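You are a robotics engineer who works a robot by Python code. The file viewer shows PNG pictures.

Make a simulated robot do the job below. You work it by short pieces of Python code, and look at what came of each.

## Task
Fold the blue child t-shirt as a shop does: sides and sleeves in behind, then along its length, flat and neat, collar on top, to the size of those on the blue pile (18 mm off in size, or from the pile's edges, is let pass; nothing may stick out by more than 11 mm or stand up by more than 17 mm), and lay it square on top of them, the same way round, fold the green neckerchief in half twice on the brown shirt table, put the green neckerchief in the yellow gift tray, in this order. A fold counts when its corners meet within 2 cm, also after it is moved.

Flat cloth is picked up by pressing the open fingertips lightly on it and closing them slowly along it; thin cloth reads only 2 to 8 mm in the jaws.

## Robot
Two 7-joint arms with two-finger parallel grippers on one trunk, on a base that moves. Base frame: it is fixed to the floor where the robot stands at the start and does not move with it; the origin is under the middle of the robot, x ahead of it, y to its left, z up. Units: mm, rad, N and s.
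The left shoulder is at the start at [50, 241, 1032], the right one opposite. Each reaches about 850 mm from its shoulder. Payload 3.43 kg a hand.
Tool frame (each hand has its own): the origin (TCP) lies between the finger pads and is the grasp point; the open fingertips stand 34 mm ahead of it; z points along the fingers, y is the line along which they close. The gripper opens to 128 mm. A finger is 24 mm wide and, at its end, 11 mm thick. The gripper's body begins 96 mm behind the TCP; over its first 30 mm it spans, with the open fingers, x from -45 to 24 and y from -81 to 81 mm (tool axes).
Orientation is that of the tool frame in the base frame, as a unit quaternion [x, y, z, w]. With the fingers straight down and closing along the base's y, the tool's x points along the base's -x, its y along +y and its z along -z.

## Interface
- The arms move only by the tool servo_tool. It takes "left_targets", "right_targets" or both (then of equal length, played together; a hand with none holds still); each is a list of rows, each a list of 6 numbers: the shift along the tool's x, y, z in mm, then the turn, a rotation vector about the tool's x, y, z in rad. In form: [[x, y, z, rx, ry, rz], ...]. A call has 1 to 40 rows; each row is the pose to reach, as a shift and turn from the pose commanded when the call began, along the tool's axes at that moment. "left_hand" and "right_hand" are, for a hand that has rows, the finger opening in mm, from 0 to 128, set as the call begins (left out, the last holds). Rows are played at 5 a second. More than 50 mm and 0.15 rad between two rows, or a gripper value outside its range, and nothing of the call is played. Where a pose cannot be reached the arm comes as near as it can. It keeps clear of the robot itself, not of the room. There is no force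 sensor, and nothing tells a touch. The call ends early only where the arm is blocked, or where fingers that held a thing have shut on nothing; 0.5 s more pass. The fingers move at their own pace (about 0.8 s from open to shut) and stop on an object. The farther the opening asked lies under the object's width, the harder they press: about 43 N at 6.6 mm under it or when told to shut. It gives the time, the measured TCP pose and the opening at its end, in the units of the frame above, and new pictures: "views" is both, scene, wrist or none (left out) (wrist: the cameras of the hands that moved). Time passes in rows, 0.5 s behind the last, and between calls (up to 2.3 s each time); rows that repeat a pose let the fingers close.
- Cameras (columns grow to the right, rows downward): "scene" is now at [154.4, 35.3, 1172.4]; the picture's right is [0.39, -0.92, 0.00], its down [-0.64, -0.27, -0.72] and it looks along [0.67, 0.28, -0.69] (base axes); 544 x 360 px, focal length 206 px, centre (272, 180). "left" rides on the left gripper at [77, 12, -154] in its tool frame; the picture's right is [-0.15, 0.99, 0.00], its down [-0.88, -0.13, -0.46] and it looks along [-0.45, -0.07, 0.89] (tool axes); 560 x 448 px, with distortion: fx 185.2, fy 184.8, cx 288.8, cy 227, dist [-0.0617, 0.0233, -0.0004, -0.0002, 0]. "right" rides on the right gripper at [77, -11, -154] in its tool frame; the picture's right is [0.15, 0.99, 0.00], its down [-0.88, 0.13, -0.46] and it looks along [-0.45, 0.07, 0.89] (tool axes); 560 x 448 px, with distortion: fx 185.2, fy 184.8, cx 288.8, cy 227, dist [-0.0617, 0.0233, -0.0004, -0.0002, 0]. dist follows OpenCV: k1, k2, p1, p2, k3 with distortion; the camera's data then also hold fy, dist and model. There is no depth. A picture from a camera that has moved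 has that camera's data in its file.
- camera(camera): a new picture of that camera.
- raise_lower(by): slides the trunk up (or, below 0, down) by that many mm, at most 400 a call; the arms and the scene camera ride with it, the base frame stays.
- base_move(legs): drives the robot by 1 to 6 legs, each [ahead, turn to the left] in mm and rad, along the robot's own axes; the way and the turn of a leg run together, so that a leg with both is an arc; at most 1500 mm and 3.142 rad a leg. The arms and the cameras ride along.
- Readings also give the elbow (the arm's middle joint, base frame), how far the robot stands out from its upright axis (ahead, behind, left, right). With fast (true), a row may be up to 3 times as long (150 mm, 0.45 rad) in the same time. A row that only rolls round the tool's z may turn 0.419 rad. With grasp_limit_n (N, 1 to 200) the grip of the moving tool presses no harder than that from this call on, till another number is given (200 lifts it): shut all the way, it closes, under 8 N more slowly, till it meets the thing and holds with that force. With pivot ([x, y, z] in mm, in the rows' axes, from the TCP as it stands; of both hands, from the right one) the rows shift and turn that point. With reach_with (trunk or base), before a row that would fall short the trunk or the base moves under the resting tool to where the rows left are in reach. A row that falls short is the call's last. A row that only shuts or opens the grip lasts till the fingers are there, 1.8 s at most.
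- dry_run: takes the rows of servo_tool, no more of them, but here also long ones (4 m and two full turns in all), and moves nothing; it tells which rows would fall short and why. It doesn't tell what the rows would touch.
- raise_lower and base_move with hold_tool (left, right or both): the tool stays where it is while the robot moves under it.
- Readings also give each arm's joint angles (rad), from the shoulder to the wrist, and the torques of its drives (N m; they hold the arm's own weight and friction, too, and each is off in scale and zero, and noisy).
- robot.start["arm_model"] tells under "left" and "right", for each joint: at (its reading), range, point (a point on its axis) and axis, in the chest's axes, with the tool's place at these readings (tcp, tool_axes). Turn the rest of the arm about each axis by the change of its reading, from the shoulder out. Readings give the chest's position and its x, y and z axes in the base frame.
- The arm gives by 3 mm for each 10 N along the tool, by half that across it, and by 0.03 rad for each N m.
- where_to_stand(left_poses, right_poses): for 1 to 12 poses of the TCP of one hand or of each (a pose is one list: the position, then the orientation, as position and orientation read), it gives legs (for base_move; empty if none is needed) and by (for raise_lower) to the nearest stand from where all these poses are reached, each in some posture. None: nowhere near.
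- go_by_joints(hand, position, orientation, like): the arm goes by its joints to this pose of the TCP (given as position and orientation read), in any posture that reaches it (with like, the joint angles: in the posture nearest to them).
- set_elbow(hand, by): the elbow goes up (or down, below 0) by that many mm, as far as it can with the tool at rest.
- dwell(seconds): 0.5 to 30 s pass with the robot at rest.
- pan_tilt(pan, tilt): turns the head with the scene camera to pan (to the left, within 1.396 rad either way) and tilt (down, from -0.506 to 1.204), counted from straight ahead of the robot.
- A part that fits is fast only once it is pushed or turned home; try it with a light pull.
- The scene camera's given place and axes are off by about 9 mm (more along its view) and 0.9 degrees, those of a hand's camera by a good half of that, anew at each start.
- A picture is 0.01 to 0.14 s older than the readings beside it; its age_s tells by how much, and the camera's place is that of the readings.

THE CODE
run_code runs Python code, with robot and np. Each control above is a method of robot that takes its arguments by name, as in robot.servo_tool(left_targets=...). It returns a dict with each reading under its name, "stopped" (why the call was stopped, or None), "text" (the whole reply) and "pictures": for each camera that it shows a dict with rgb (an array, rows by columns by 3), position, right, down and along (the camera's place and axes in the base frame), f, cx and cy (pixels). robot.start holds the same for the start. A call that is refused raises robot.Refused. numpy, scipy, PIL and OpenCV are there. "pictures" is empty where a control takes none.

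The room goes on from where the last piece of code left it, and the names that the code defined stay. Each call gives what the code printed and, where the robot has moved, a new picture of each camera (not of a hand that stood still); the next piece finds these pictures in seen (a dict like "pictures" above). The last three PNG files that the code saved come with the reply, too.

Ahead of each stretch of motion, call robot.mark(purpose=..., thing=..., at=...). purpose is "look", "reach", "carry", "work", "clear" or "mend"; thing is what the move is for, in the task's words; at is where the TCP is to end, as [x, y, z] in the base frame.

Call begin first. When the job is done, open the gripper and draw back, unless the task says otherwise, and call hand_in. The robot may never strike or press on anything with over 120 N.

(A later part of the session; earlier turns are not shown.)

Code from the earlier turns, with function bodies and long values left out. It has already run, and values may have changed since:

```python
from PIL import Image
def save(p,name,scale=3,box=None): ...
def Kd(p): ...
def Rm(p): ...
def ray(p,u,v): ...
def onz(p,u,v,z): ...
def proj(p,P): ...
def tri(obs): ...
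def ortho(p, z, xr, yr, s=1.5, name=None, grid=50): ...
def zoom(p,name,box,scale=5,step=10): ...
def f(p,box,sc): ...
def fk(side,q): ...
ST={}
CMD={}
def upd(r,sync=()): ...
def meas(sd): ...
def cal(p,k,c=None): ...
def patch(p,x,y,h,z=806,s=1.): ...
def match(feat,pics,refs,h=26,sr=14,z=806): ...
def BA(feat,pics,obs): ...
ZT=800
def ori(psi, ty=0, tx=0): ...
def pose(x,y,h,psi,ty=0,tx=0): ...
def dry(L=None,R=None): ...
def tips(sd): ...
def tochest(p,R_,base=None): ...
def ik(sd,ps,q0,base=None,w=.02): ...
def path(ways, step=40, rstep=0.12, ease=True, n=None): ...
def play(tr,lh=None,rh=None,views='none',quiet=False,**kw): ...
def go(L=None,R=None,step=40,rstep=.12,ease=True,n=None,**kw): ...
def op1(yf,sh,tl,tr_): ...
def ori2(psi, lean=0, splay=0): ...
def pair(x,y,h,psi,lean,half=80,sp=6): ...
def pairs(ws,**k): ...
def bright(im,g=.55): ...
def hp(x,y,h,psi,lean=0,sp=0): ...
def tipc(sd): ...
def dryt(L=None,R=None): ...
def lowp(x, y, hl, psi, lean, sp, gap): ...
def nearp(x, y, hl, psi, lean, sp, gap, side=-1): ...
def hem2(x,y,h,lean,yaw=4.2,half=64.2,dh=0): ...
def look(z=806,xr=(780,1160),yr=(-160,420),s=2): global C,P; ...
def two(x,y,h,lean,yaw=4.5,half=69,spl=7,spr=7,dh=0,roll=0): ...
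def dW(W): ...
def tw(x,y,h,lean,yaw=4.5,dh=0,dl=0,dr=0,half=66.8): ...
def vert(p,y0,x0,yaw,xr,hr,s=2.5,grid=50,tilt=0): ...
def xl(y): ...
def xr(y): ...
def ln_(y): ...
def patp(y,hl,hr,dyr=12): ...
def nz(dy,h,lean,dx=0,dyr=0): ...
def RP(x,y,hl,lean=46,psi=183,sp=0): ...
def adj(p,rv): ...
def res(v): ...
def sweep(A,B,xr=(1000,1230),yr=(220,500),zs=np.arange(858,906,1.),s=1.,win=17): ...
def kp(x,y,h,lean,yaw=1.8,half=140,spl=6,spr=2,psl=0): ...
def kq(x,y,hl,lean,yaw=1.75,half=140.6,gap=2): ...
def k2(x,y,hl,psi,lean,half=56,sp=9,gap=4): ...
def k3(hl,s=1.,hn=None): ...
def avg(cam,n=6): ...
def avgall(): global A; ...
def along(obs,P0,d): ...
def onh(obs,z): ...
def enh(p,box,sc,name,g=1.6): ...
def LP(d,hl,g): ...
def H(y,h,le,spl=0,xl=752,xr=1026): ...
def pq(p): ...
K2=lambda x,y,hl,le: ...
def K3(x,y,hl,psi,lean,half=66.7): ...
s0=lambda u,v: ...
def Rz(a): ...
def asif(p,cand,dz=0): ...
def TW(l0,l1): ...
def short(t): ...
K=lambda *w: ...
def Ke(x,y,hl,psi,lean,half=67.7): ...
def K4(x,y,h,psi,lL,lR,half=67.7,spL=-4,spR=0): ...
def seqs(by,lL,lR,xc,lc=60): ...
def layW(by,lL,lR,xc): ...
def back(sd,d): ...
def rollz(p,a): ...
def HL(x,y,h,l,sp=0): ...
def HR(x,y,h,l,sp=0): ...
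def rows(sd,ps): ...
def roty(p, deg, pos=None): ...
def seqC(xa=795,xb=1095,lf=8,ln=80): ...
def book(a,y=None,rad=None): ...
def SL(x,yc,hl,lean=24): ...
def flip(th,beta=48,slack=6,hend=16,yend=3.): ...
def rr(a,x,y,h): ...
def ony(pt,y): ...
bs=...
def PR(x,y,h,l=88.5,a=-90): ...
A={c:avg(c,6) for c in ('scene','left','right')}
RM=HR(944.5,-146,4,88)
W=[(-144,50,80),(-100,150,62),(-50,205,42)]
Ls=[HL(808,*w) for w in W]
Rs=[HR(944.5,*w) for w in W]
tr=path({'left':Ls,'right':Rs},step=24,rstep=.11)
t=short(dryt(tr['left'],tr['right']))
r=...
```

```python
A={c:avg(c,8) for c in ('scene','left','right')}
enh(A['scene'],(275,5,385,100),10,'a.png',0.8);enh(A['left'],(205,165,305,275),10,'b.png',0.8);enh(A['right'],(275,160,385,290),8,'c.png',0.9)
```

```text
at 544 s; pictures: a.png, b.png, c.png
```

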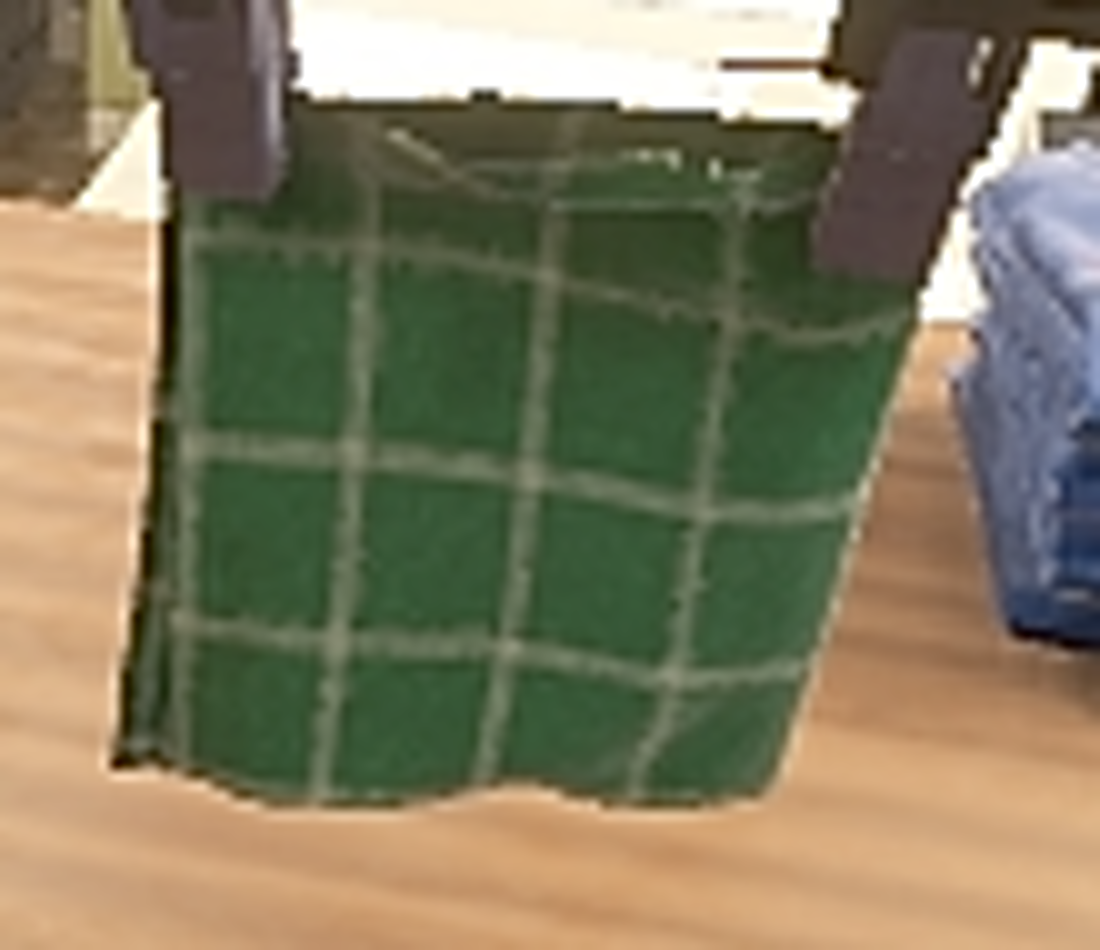

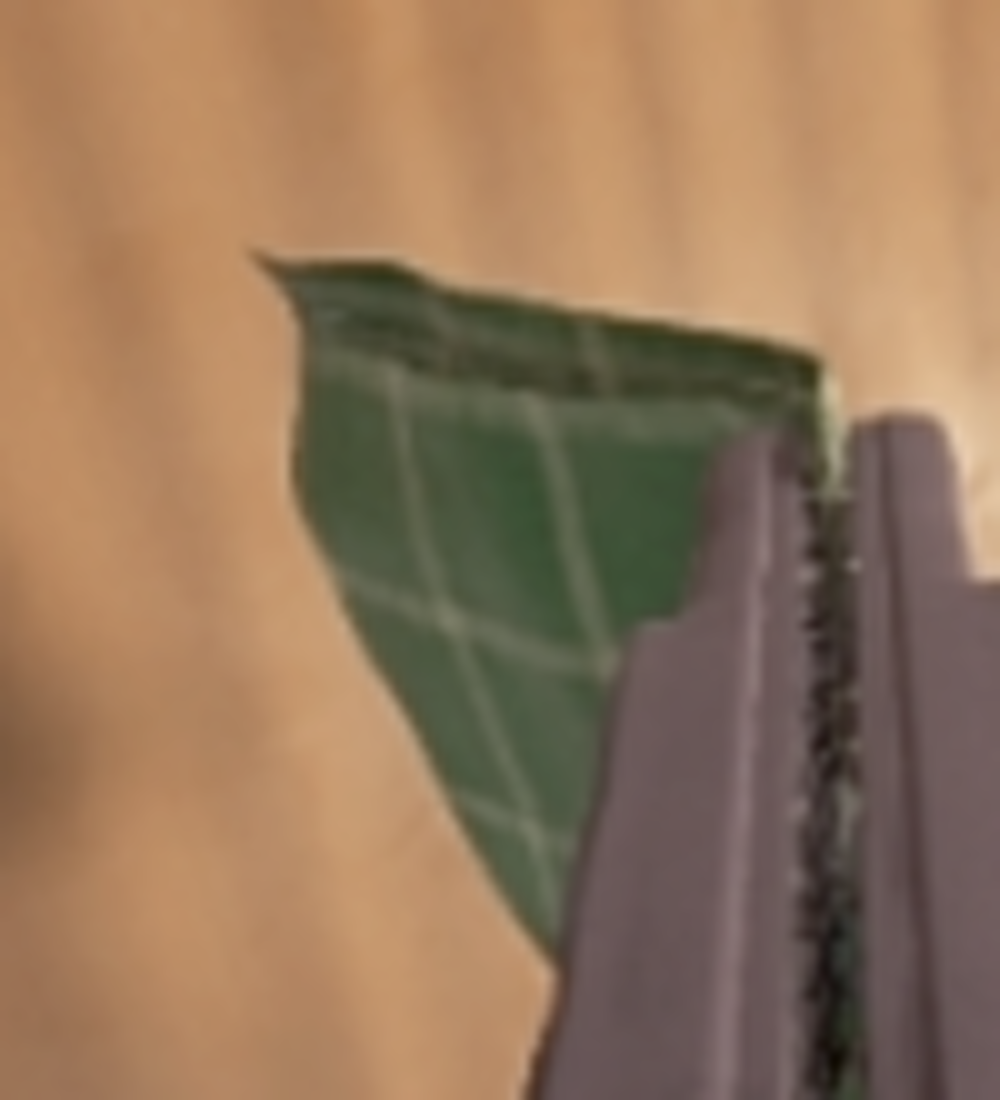

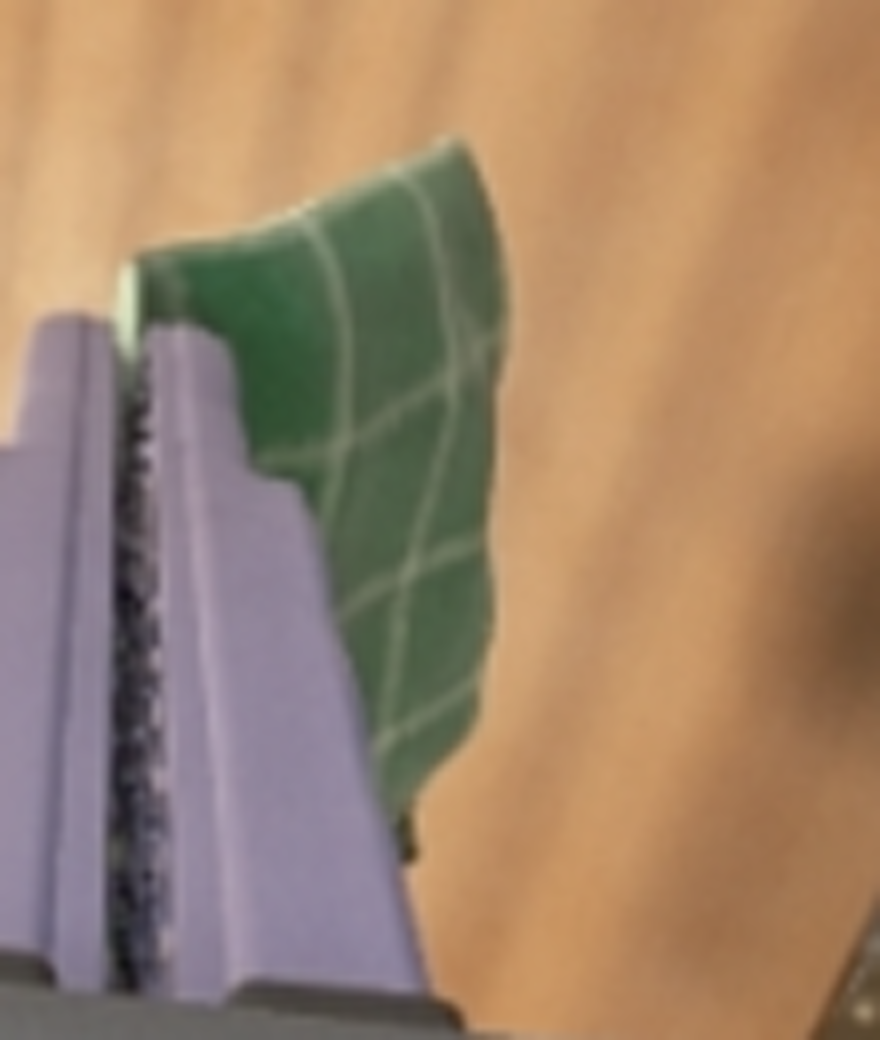

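```python
HALF=68.25
def TP(x,y,h,l,half=HALF):
    # pair at the right end of the table (robot heading 180): fingers lean toward -x
    return hp(x,y-half,h,270,l,0),hp(x,y+half,h,90,-l,0)
carry=(HL(937.8-HALF,-140,262,30),HR(937.8+HALF,-140,262,30))
print(short(dW([carry])))
WT=[(1330,388,250,36),(1265,386,215,44),(1260,385,172,46),(1300,386,165,46),(1345,387,135,44),(1385,388,85,38),(1415,389,42,32),(1455,390,17,27)]
for bx in (1900,1930,1960,1990):
    cand=(bx,388,180)
    al=[carry]+[tuple(asif(p,cand) for p in TP(*w)) for w in WT]
    fix=[(asif(hp(1325,308,8,270,l,-12),cand),asif(hp(1330,350,8,90,-l,-12),cand)) for l in (20,10,0)]
    print(bx,short(dW(al)),'||',short(dW([carry]+fix)))
```

```text
OK
1900 OK || OK
1930 OK || OK
1960 OK || OK
1990 OK || left 4 the arm is stretched | right 4 the arm is stretched
at 544 s; pictures: scene
```

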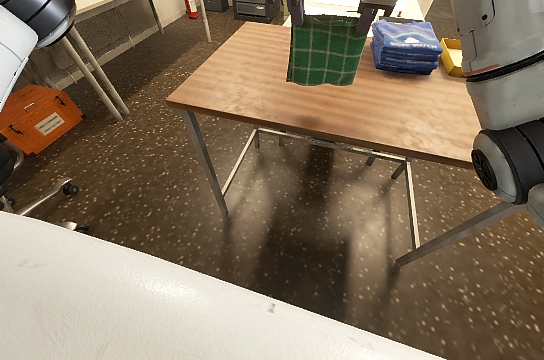

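```python
robot.mark(purpose='carry',thing='green neckerchief',at=[1470,320,847])
r=go([carry[0]],[carry[1]],step=24,rstep=.08)
if not r['bad']:
    r=robot.base_move(legs=[[0,-1.572]]);upd(r,('left','right'));print(r['text'])
    CUR=tuple(ST['robot x, y, heading'])
    A={c:avg(c,4) for c in ('scene','left','right')}
    save(A['scene'],'a.png',2.5)
    Image.fromarray(np.hstack([ortho(A[c],0,(1000,3000),(-1400,1400),.25,None,200) for c in ('scene','left')])).save('b.png')
```

```text
left t 545.5 tips [ 869.8 -140.2  261.7] err [ 0.2 -0.3 -0.3] rot 0.003 gap 3.1 q [1.97, 0.276, -1.271, 1.34, 1.388, -1.799, -0.546] tq [18.49, -0.25, 3.77, -1.36]
right t 545.5 tips [1006.1 -139.3  261.5] err [-0.1  0.9 -0.4] rot 0.008 gap 2.7 q [1.777, 0.178, -0.948, 1.326, 1.089, -2.011, -0.628] tq [12.74, 0.32, 5.8, 0.27]
t: 549.9
left_position: [1497.3, -656.2, 1090.8]
left_orientation: [0.686, 0.679, 0.183, 0.185]
left_finger_gap: 3.1
left_joint angles: [1.969, 0.276, -1.269, 1.34, 1.386, -1.799, -0.546]
left_joint torques: [18.53, 0.05, 3.86, -1.16, -0.32, 0.27, -0.05]
left_elbow: [1268.0, -413.0, 1154.0]
right_position: [1496.9, -791.8, 1090.6]
right_orientation: [-0.678, 0.688, -0.185, 0.179]
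right_finger_gap: 2.7
right_joint angles: [1.775, 0.178, -0.948, 1.328, 1.086, -2.011, -0.63]
right_joint torques: [12.24, 0.8, 6.1, 0.43, -0.3, 0.22, 0.04]
right_elbow: [1282.0, -1001.0, 1105.0]
trunk travel left (down, up): [-202.0, 199.0]
robot x, y, heading: [936.5, -718.4, -0.011]
stands out: [590.0, 280.0, 380.0, 350.0]
chest position: [936.6, -716.6, 1031.2]
chest axes: [[0.9999, -0.0118, 0.0], [0.0118, 0.9999, -0.0001], [0.0, 0.0001, 1.0]]
head pan, tilt: [0.298, 0.948]
at 550 s; pictures: scene, right, left, a.png, b.png
```

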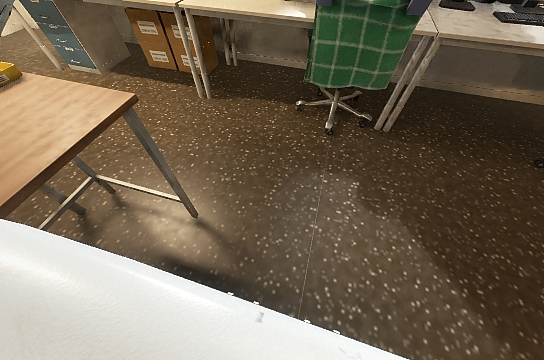

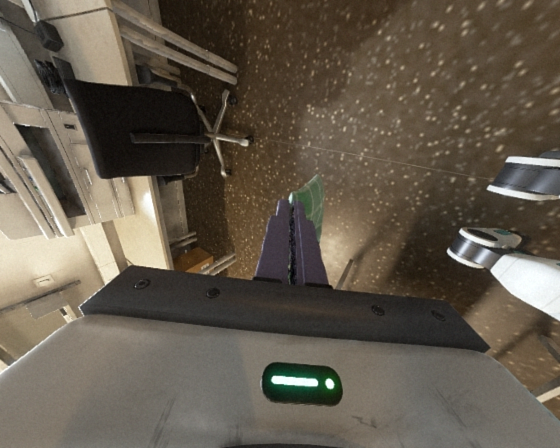

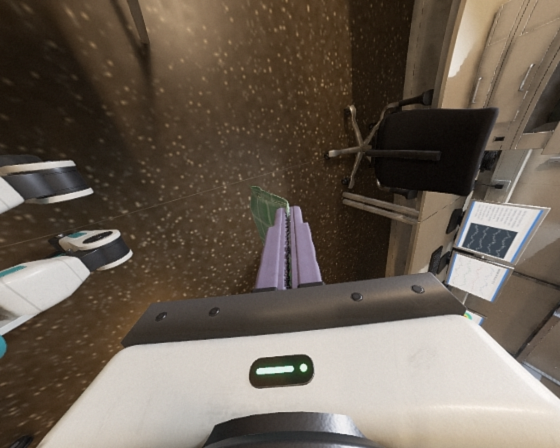

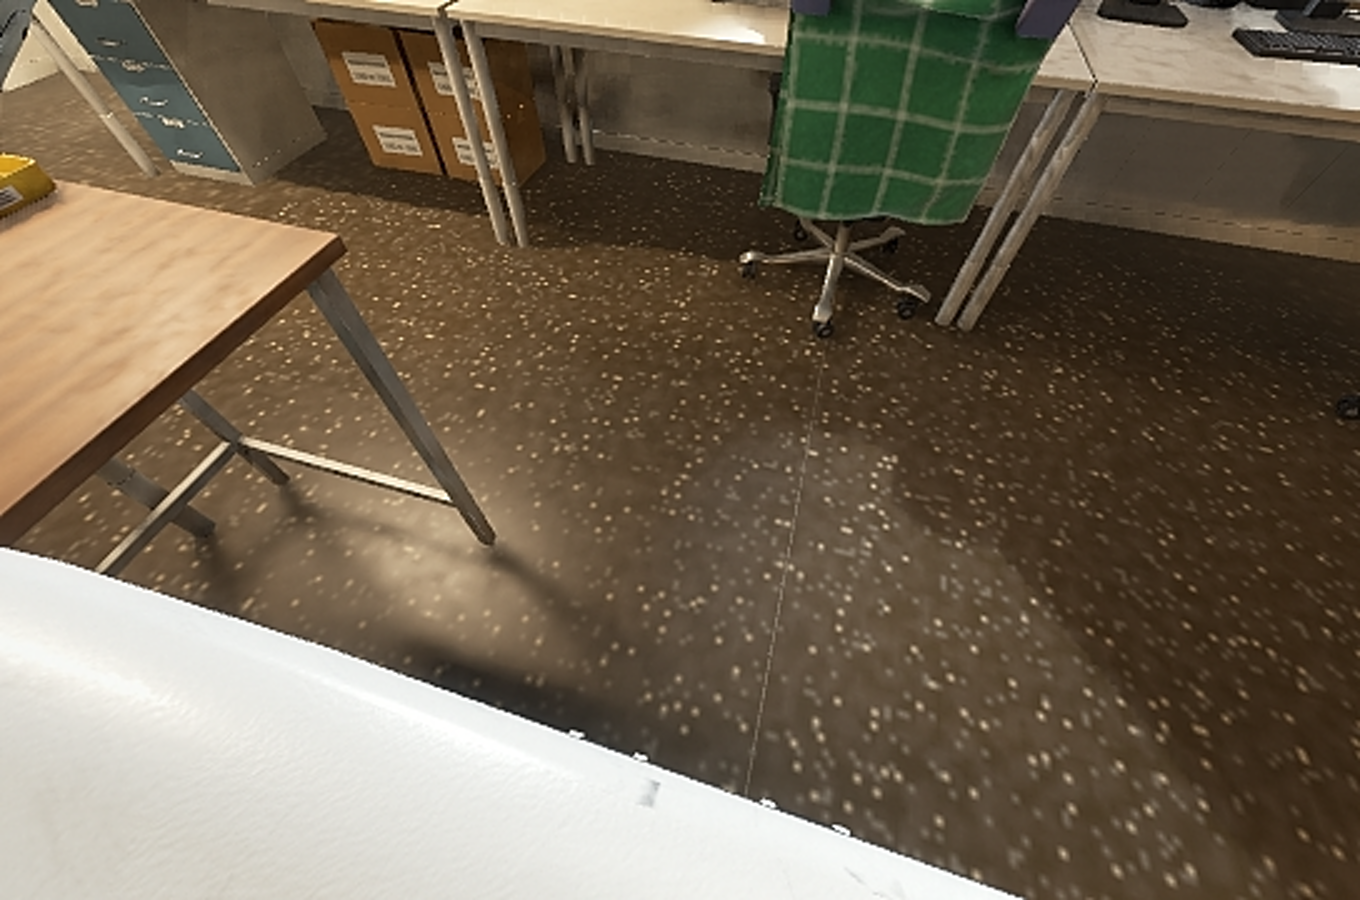

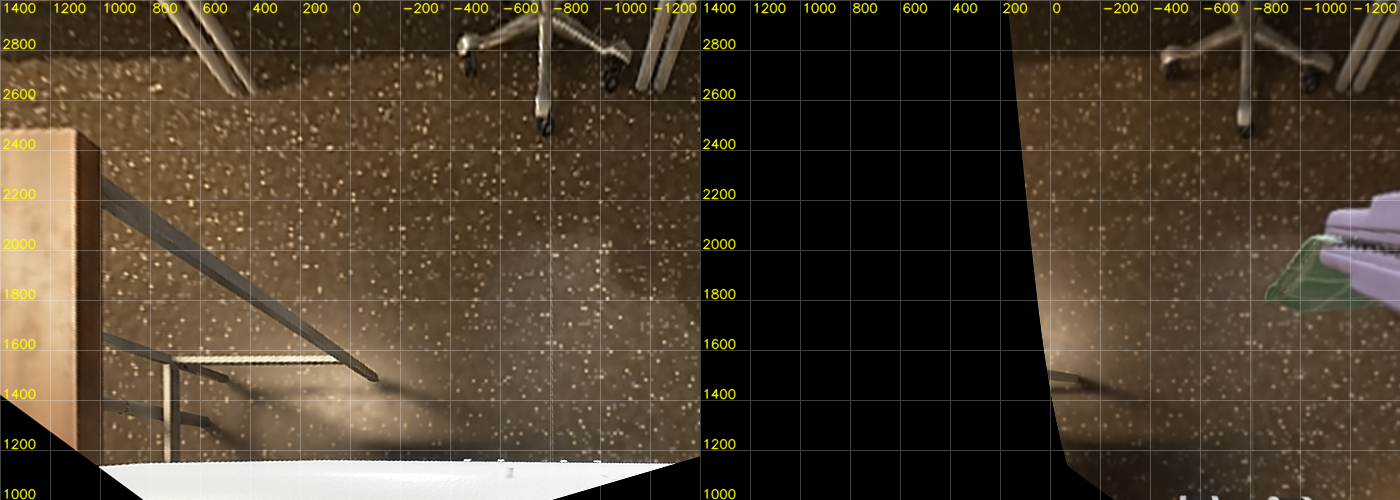

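```python
for nm,o in (('back +y',[(A['left'],497,110),(A['right'],97,178)]),('back -y',[(A['left'],473,192),(A['right'],72,82)]),('castor',[(A['left'],328,155),(A['right'],250,139)])):
    print(nm,tri(o))
print('table corner',onz(A['scene'],341/2.5,238/2.5,ZT),'leg',onz(A['scene'],490/2.5,542/2.5,0))
def sim(legs,p=None):
    x,y,h=p or CUR;out=[]
    for d,t in legs:
        for k in range(40):
            h+=t/80;x+=d/40*np.cos(h);y+=d/40*np.sin(h);h+=t/80;out.append((x,y,h))
    return np.array(out)
Rr_=480
legs=[[503,0.011],[Rr_*np.pi/2,np.pi/2],[628,0]]
S_=sim(legs);print(S_[-1])
print('min dist to table corner',np.min(np.hypot(S_[:,0]-1515,S_[:,1]+141)))
for a,b in ((600,-170),(600,170),(380,-350)):
    P_=S_[:,:2]+a*np.c_[np.cos(S_[:,2]),np.sin(S_[:,2])]+b*np.c_[-np.sin(S_[:,2]),np.cos(S_[:,2])]
    i=np.argmax(P_[:,0]);print((a,b),'max x',P_[i].round())
```

```text
back +y (array([2454.5393, -610.3792,  961.7927]), [array([ 2. , -0.3]), array([ 1.6, -0. ])])
back -y (array([2500.4854, -927.3982,  941.1164]), [array([-4. , -0.1]), array([-6.3, -1.3])])
castor (array([2523.4459, -790.9739,  -39.5944]), [array([-0.3,  0. ]), array([-0.3, -0. ])])
table corner [1505.799  -153.6137  800.    ] leg [1479.9919 -108.6081    0.    ]
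[1919.5207  386.8644    1.5708]
min dist to table corner 404.56424681068387
(600, -170) max x [2324. -242.]
(600, 170) max x [2115. -245.]
(380, -350) max x [2352. -244.]
at 550 s; pictures: none, as the robot has not moved
```

```python
robot.mark(purpose='carry',thing='green neckerchief',at=[1850,947,1091])
r=robot.base_move(legs=legs);upd(r,('left','right'));print(r['stopped'],r['robot x, y, heading'],r['left_finger_gap'],r['right_finger_gap'],r['t'])
CUR=tuple(ST['robot x, y, heading'])
A={c:avg(c,2) for c in ('scene','left','right')}
save(A['scene'],'a.png',2.5)
```

```text
None [1918.9, 392.3, 1.571] 3.1 2.7 560.1
at 561 s; pictures: scene, right, left, a.png
```

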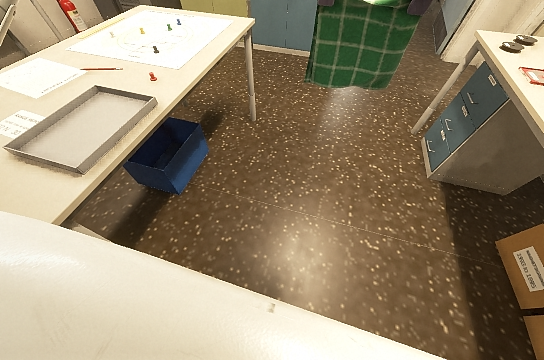

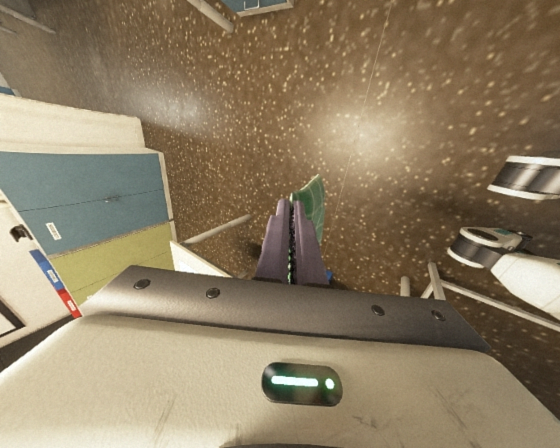

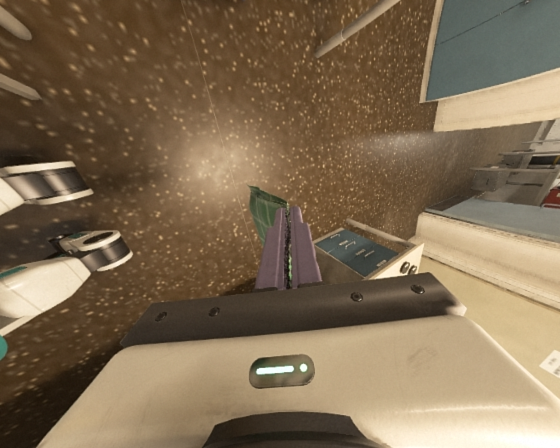

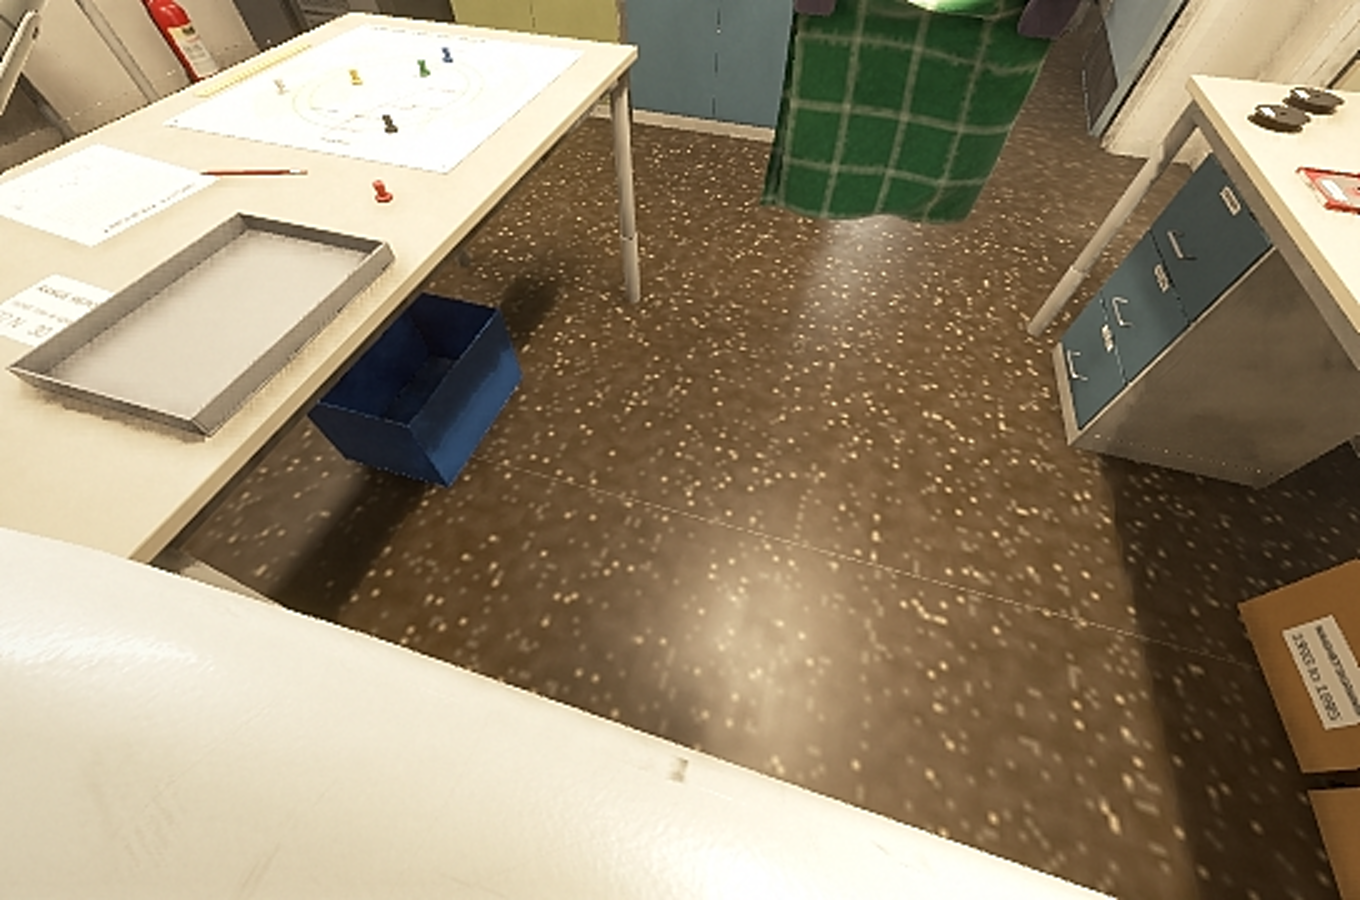

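```python
robot.mark(purpose='carry',thing='green neckerchief',at=[1359,324,1091])
r=robot.base_move(legs=[[0,float(np.pi-CUR[2])]]);upd(r,('left','right'));print(r['stopped'],r['robot x, y, heading'],r['left_finger_gap'],r['right_finger_gap'],r['t'])
CUR=tuple(ST['robot x, y, heading']);print(tips('left'),tips('right'))
A={c:avg(c,4) for c in ('scene','left','right')}
save(A['scene'],'a.png',2.5)
Image.fromarray(np.hstack([ortho(A[c],ZT+36,(1180,1560),(220,560),1.8,None,20) for c in ('scene','left','right')])).save('b.png')
```

```text
None [1910.9, 391.9, 3.126] 3.1 2.7 565.0
[1337.873   336.7275  261.0307] [1338.8973  472.1642  261.0028]
at 566 s; pictures: scene, right, left, a.png, b.png
```

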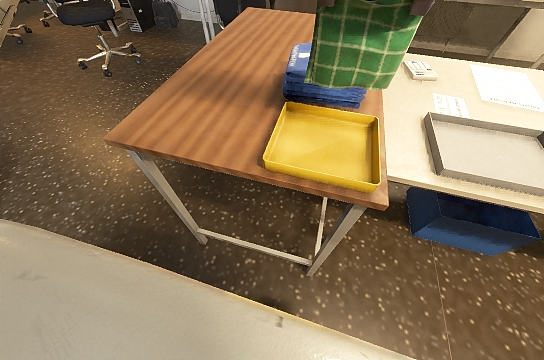

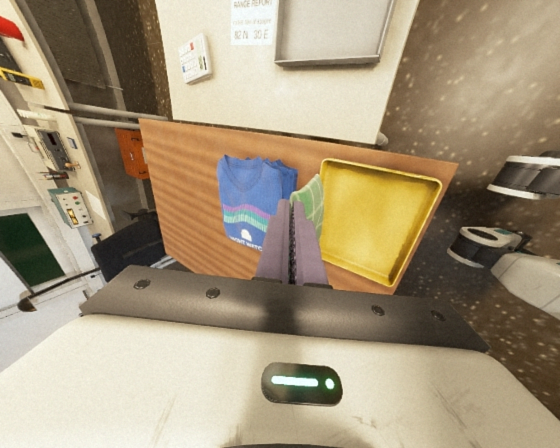

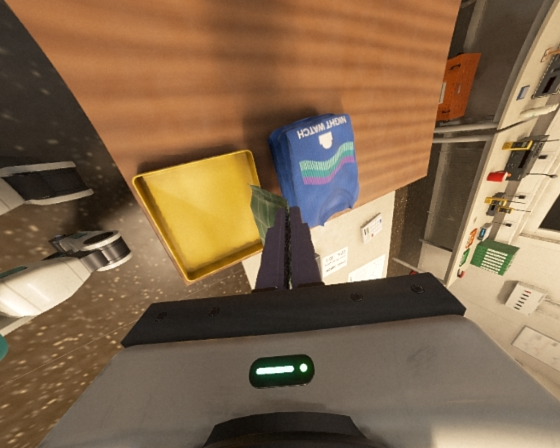

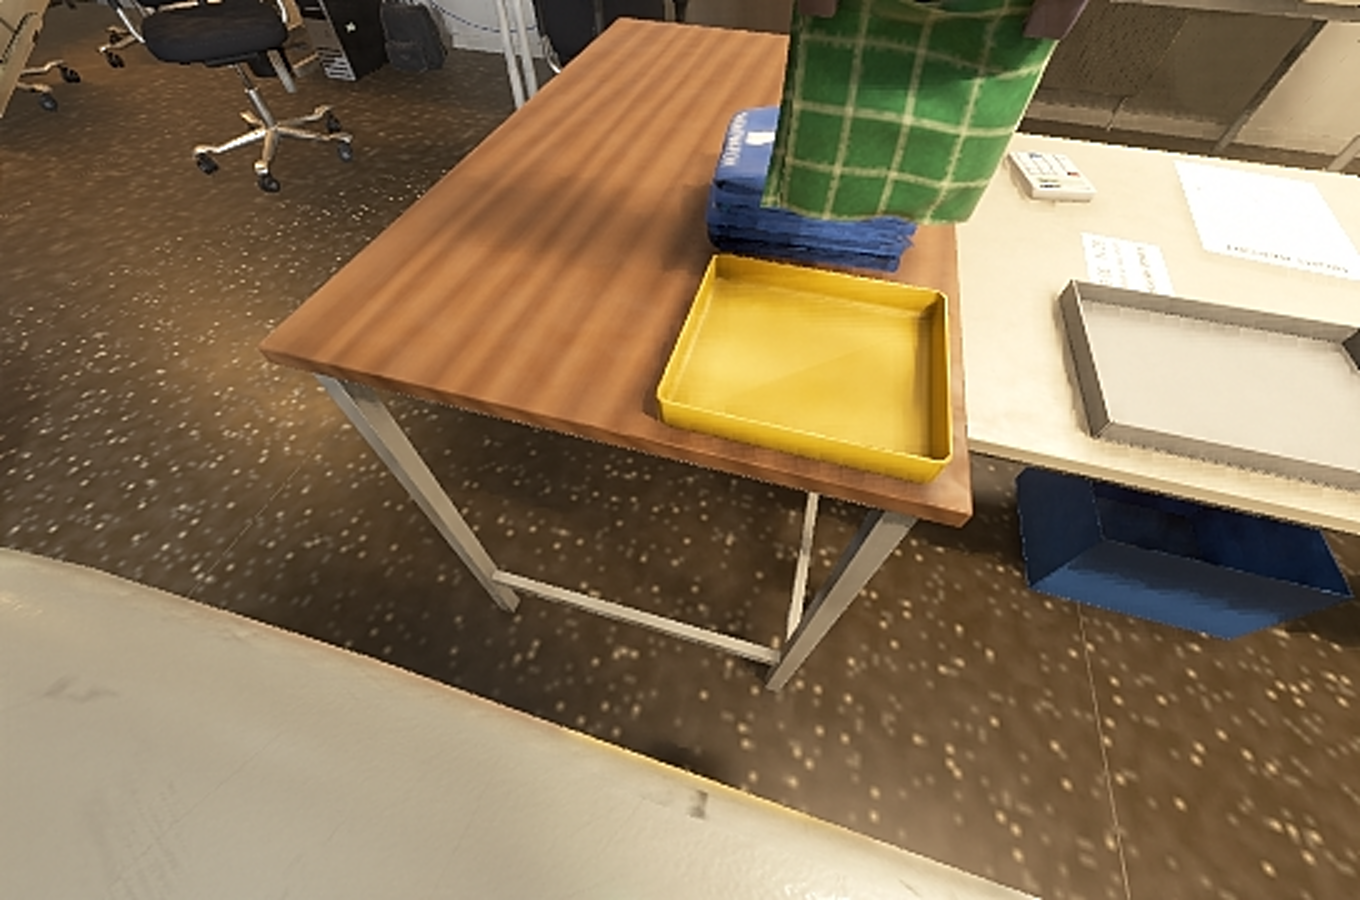

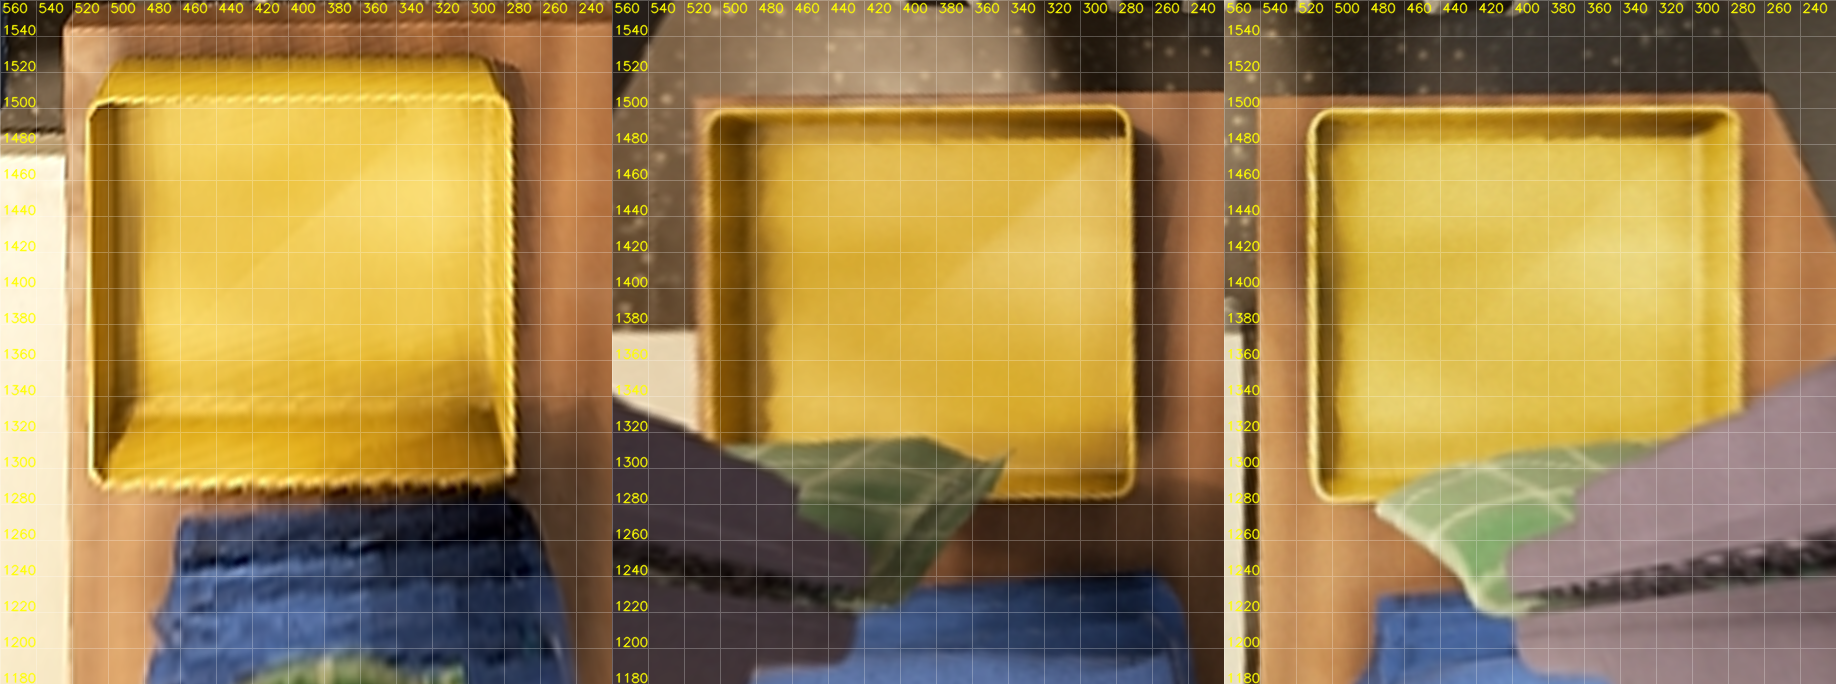

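```python
WT=[(1300,394,232,38),(1274,386,200,44),(1269,384,166,46),(1305,386,162,46),(1345,389,142,45),(1380,392,105,41),(1412,395,62,36),(1437,397,32,32),(1450,398,17,29)]
Wp=[TP(*w) for w in WT]
tr=path({'left':[a for a,b in Wp],'right':[b for a,b in Wp]},step=16,rstep=.08)
t=short(dryt(tr['left'],tr['right']));print(t,len(tr['left']))
if t=='OK':
    robot.mark(purpose='carry',thing='green neckerchief',at=[float(v) for v in Wp[-1][0][0]])
    r=play(tr)
    A={c:avg(c,6) for c in ('scene','left','right')}
    Image.fromarray(np.hstack([ortho(A[c],ZT+8,(1270,1510),(265,520),2.4,None,20) for c in ('scene','left','right')])).save('a.png')
    save(A['left'],'b.png',2)
```

```text
OK 24
left t 571.2 tips [1450.6  329.8   17.7] err [0.7 0.1 0.7] rot 0.006 gap 3.1 q [1.548, 0.485, -1.478, 2.128, 1.087, -1.688, 0.044] tq [14.54, -0.55, 3.47, -0.12]
right t 571.2 tips [1449.9  466.    18.1] err [ 0.  -0.2  1.1] rot 0.005 gap 2.7 q [1.403, 0.457, -1.333, 2.115, 1.002, -1.782, -0.068] tq [9.85, 0.02, 6.29, 0.39]
at 571 s; pictures: scene, right, left, a.png, b.png
```

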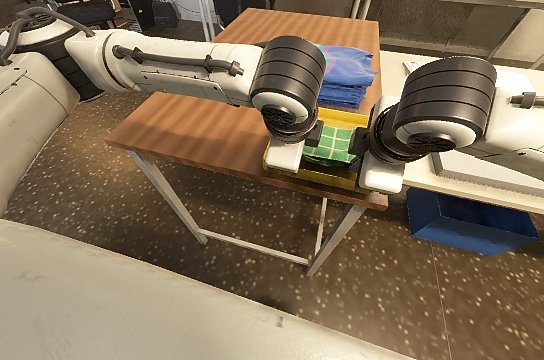

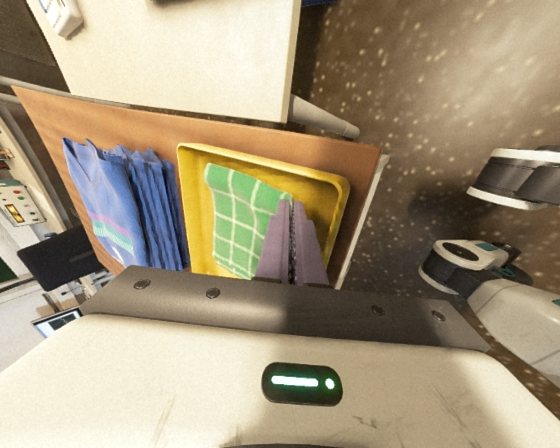

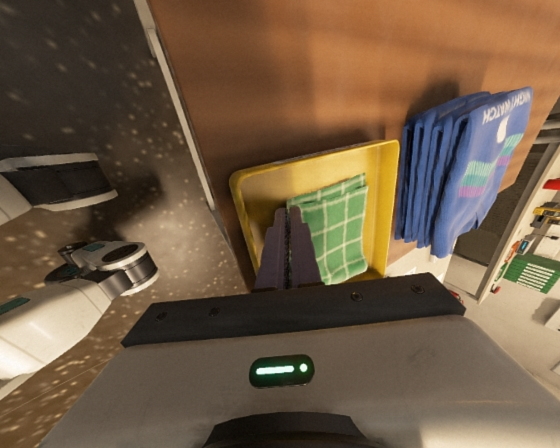

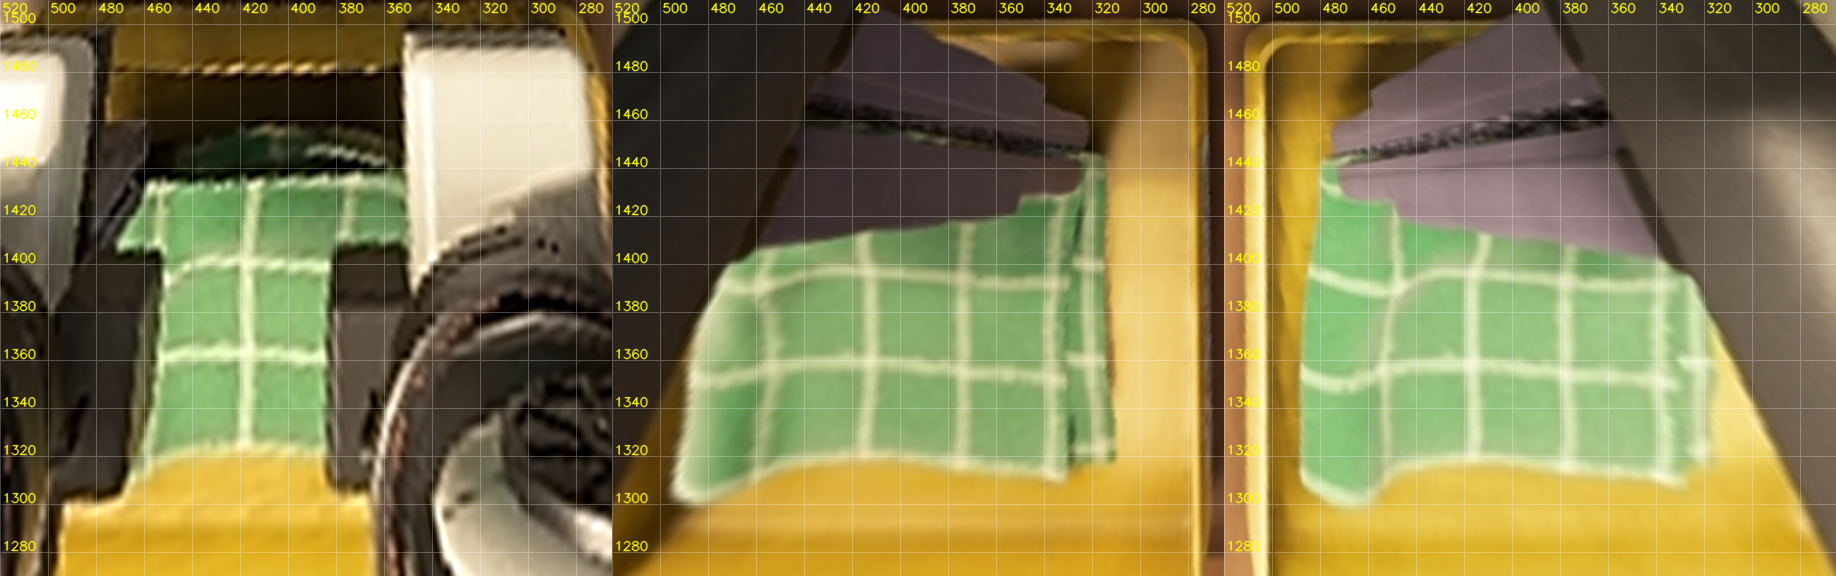

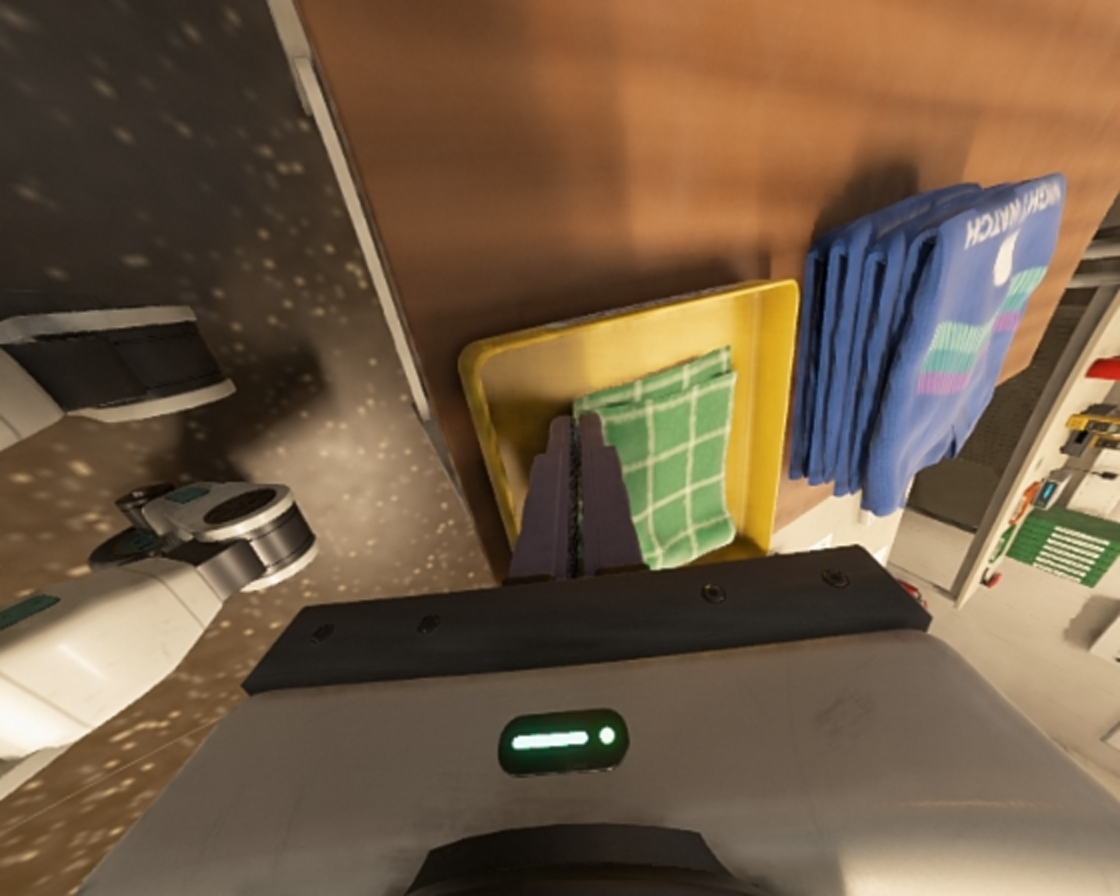

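```python
A={c:avg(c,12) for c in ('scene','left','right')}
bl=(330,165,380,210);br=(205,245,260,290)
enh(A['left'],bl,20,'a.png',1.6);enh(A['right'],br,18,'b.png',2.2)
Image.fromarray(np.hstack([ortho(A[c],ZT+8,(1290,1400),(295,375),8,None,10) for c in ('left','right')])).save('c.png')
```

```text
at 571 s; pictures: a.png, b.png, c.png
```

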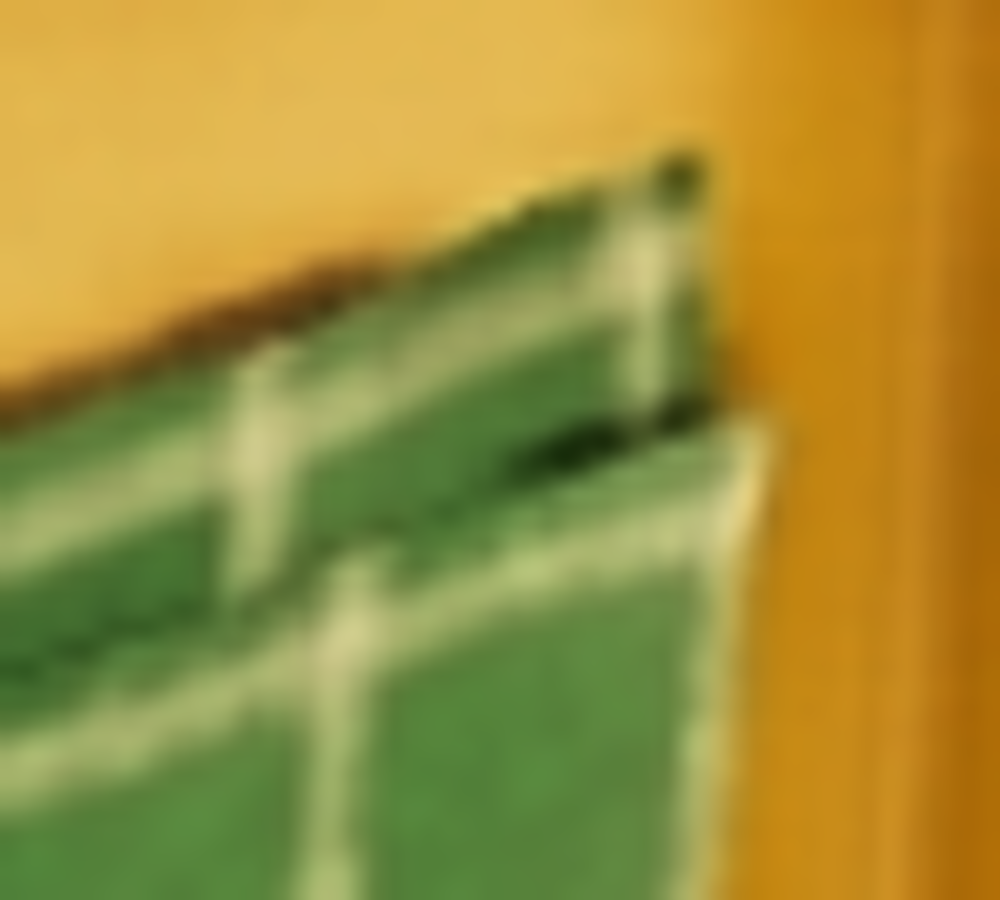

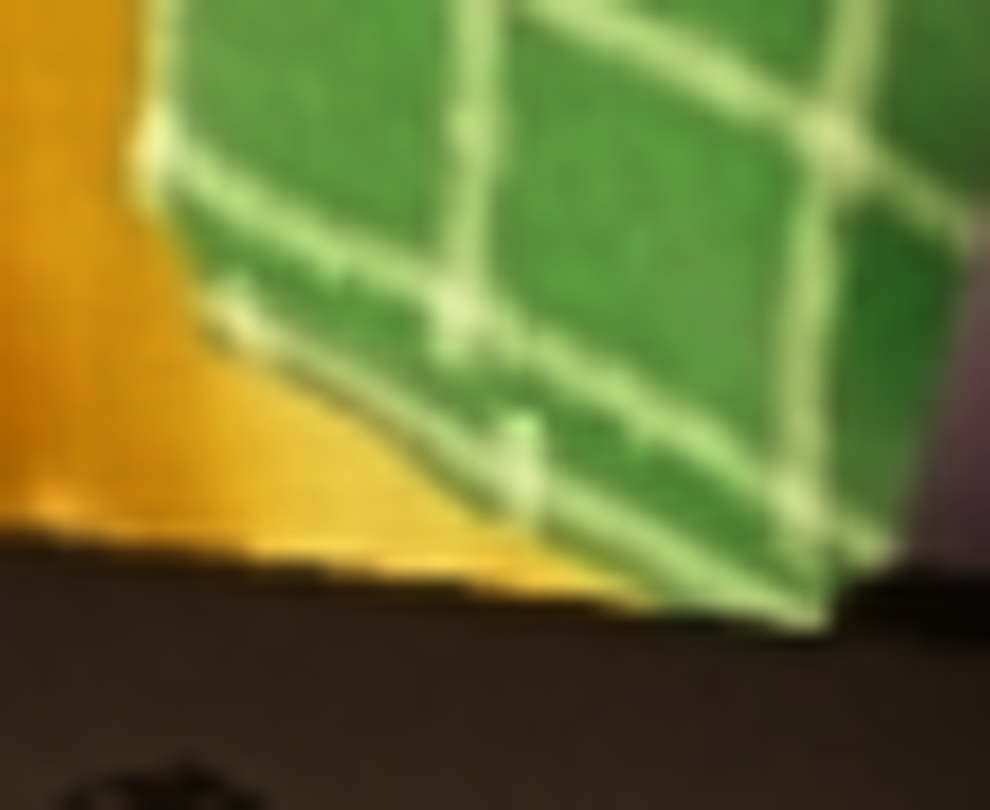

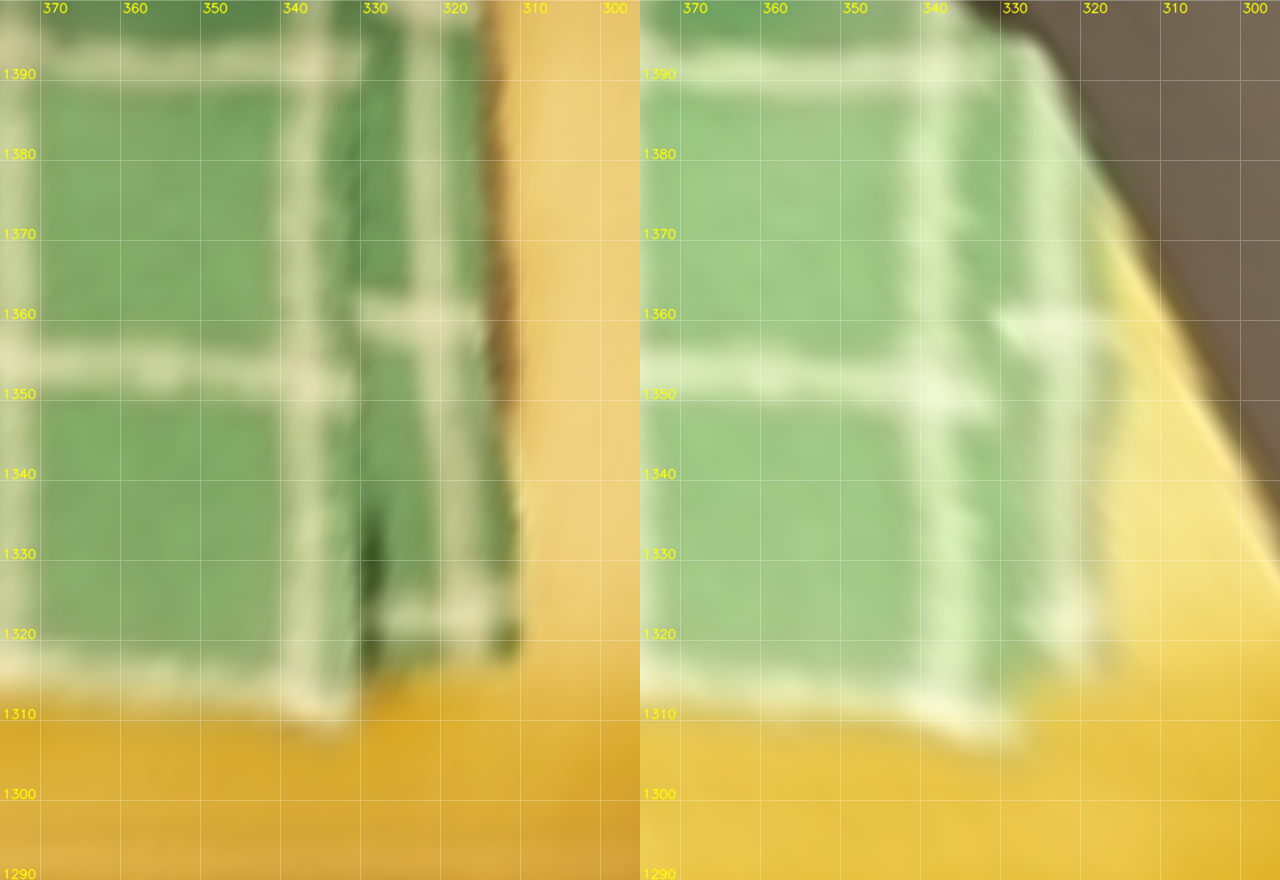

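```python
def NB(x,yc,hl,lean=-8): return lowp(x,yc-12.6,hl,180,lean,0,3.5)
L0=CMD['left'];ax=L0[1][:,2]
Ls=[(L0[0]-16*ax,L0[1]),(L0[0]-38*ax,L0[1]),hp(1420,312,80,235,14,0),hp(1350,303,60,188,-5,0),NB(1330,315.5,26)]
t=short(dryt(Ls+[NB(1330,315.5,2),NB(1330,330,2)],[CMD['right']]*7));print(t)
if t=='OK':
    robot.mark(purpose='mend',thing='green neckerchief',at=[float(v) for v in Ls[-1][0]])
    r=play({'left':[L0]*4+path({'left':Ls[:2]},step=16)['left']},lh=14,grasp_limit_n=30,quiet=True)
    r=go(Ls[2:],step=32,rstep=.13,lh=4)
    A={c:avg(c,8) for c in ('scene','left','right')}
    save(A['left'],'a.png',2)
    Image.fromarray(np.hstack([ortho(A[c],ZT+6,(1280,1500),(275,505),3.4,None,20) for c in ('left','right')])).save('b.png')
```

```text
OK
left t 577.2 tips [1330.6  302.2   28.1] err [ 0.5 -0.6  0.4] rot 0.006 gap 5.1 q [1.653, 0.119, -1.489, 0.894, 1.478, -1.798, -2.36] tq [23.43, -0.33, 3.27, -0.17]
at 577 s; pictures: scene, left, a.png, b.png
```

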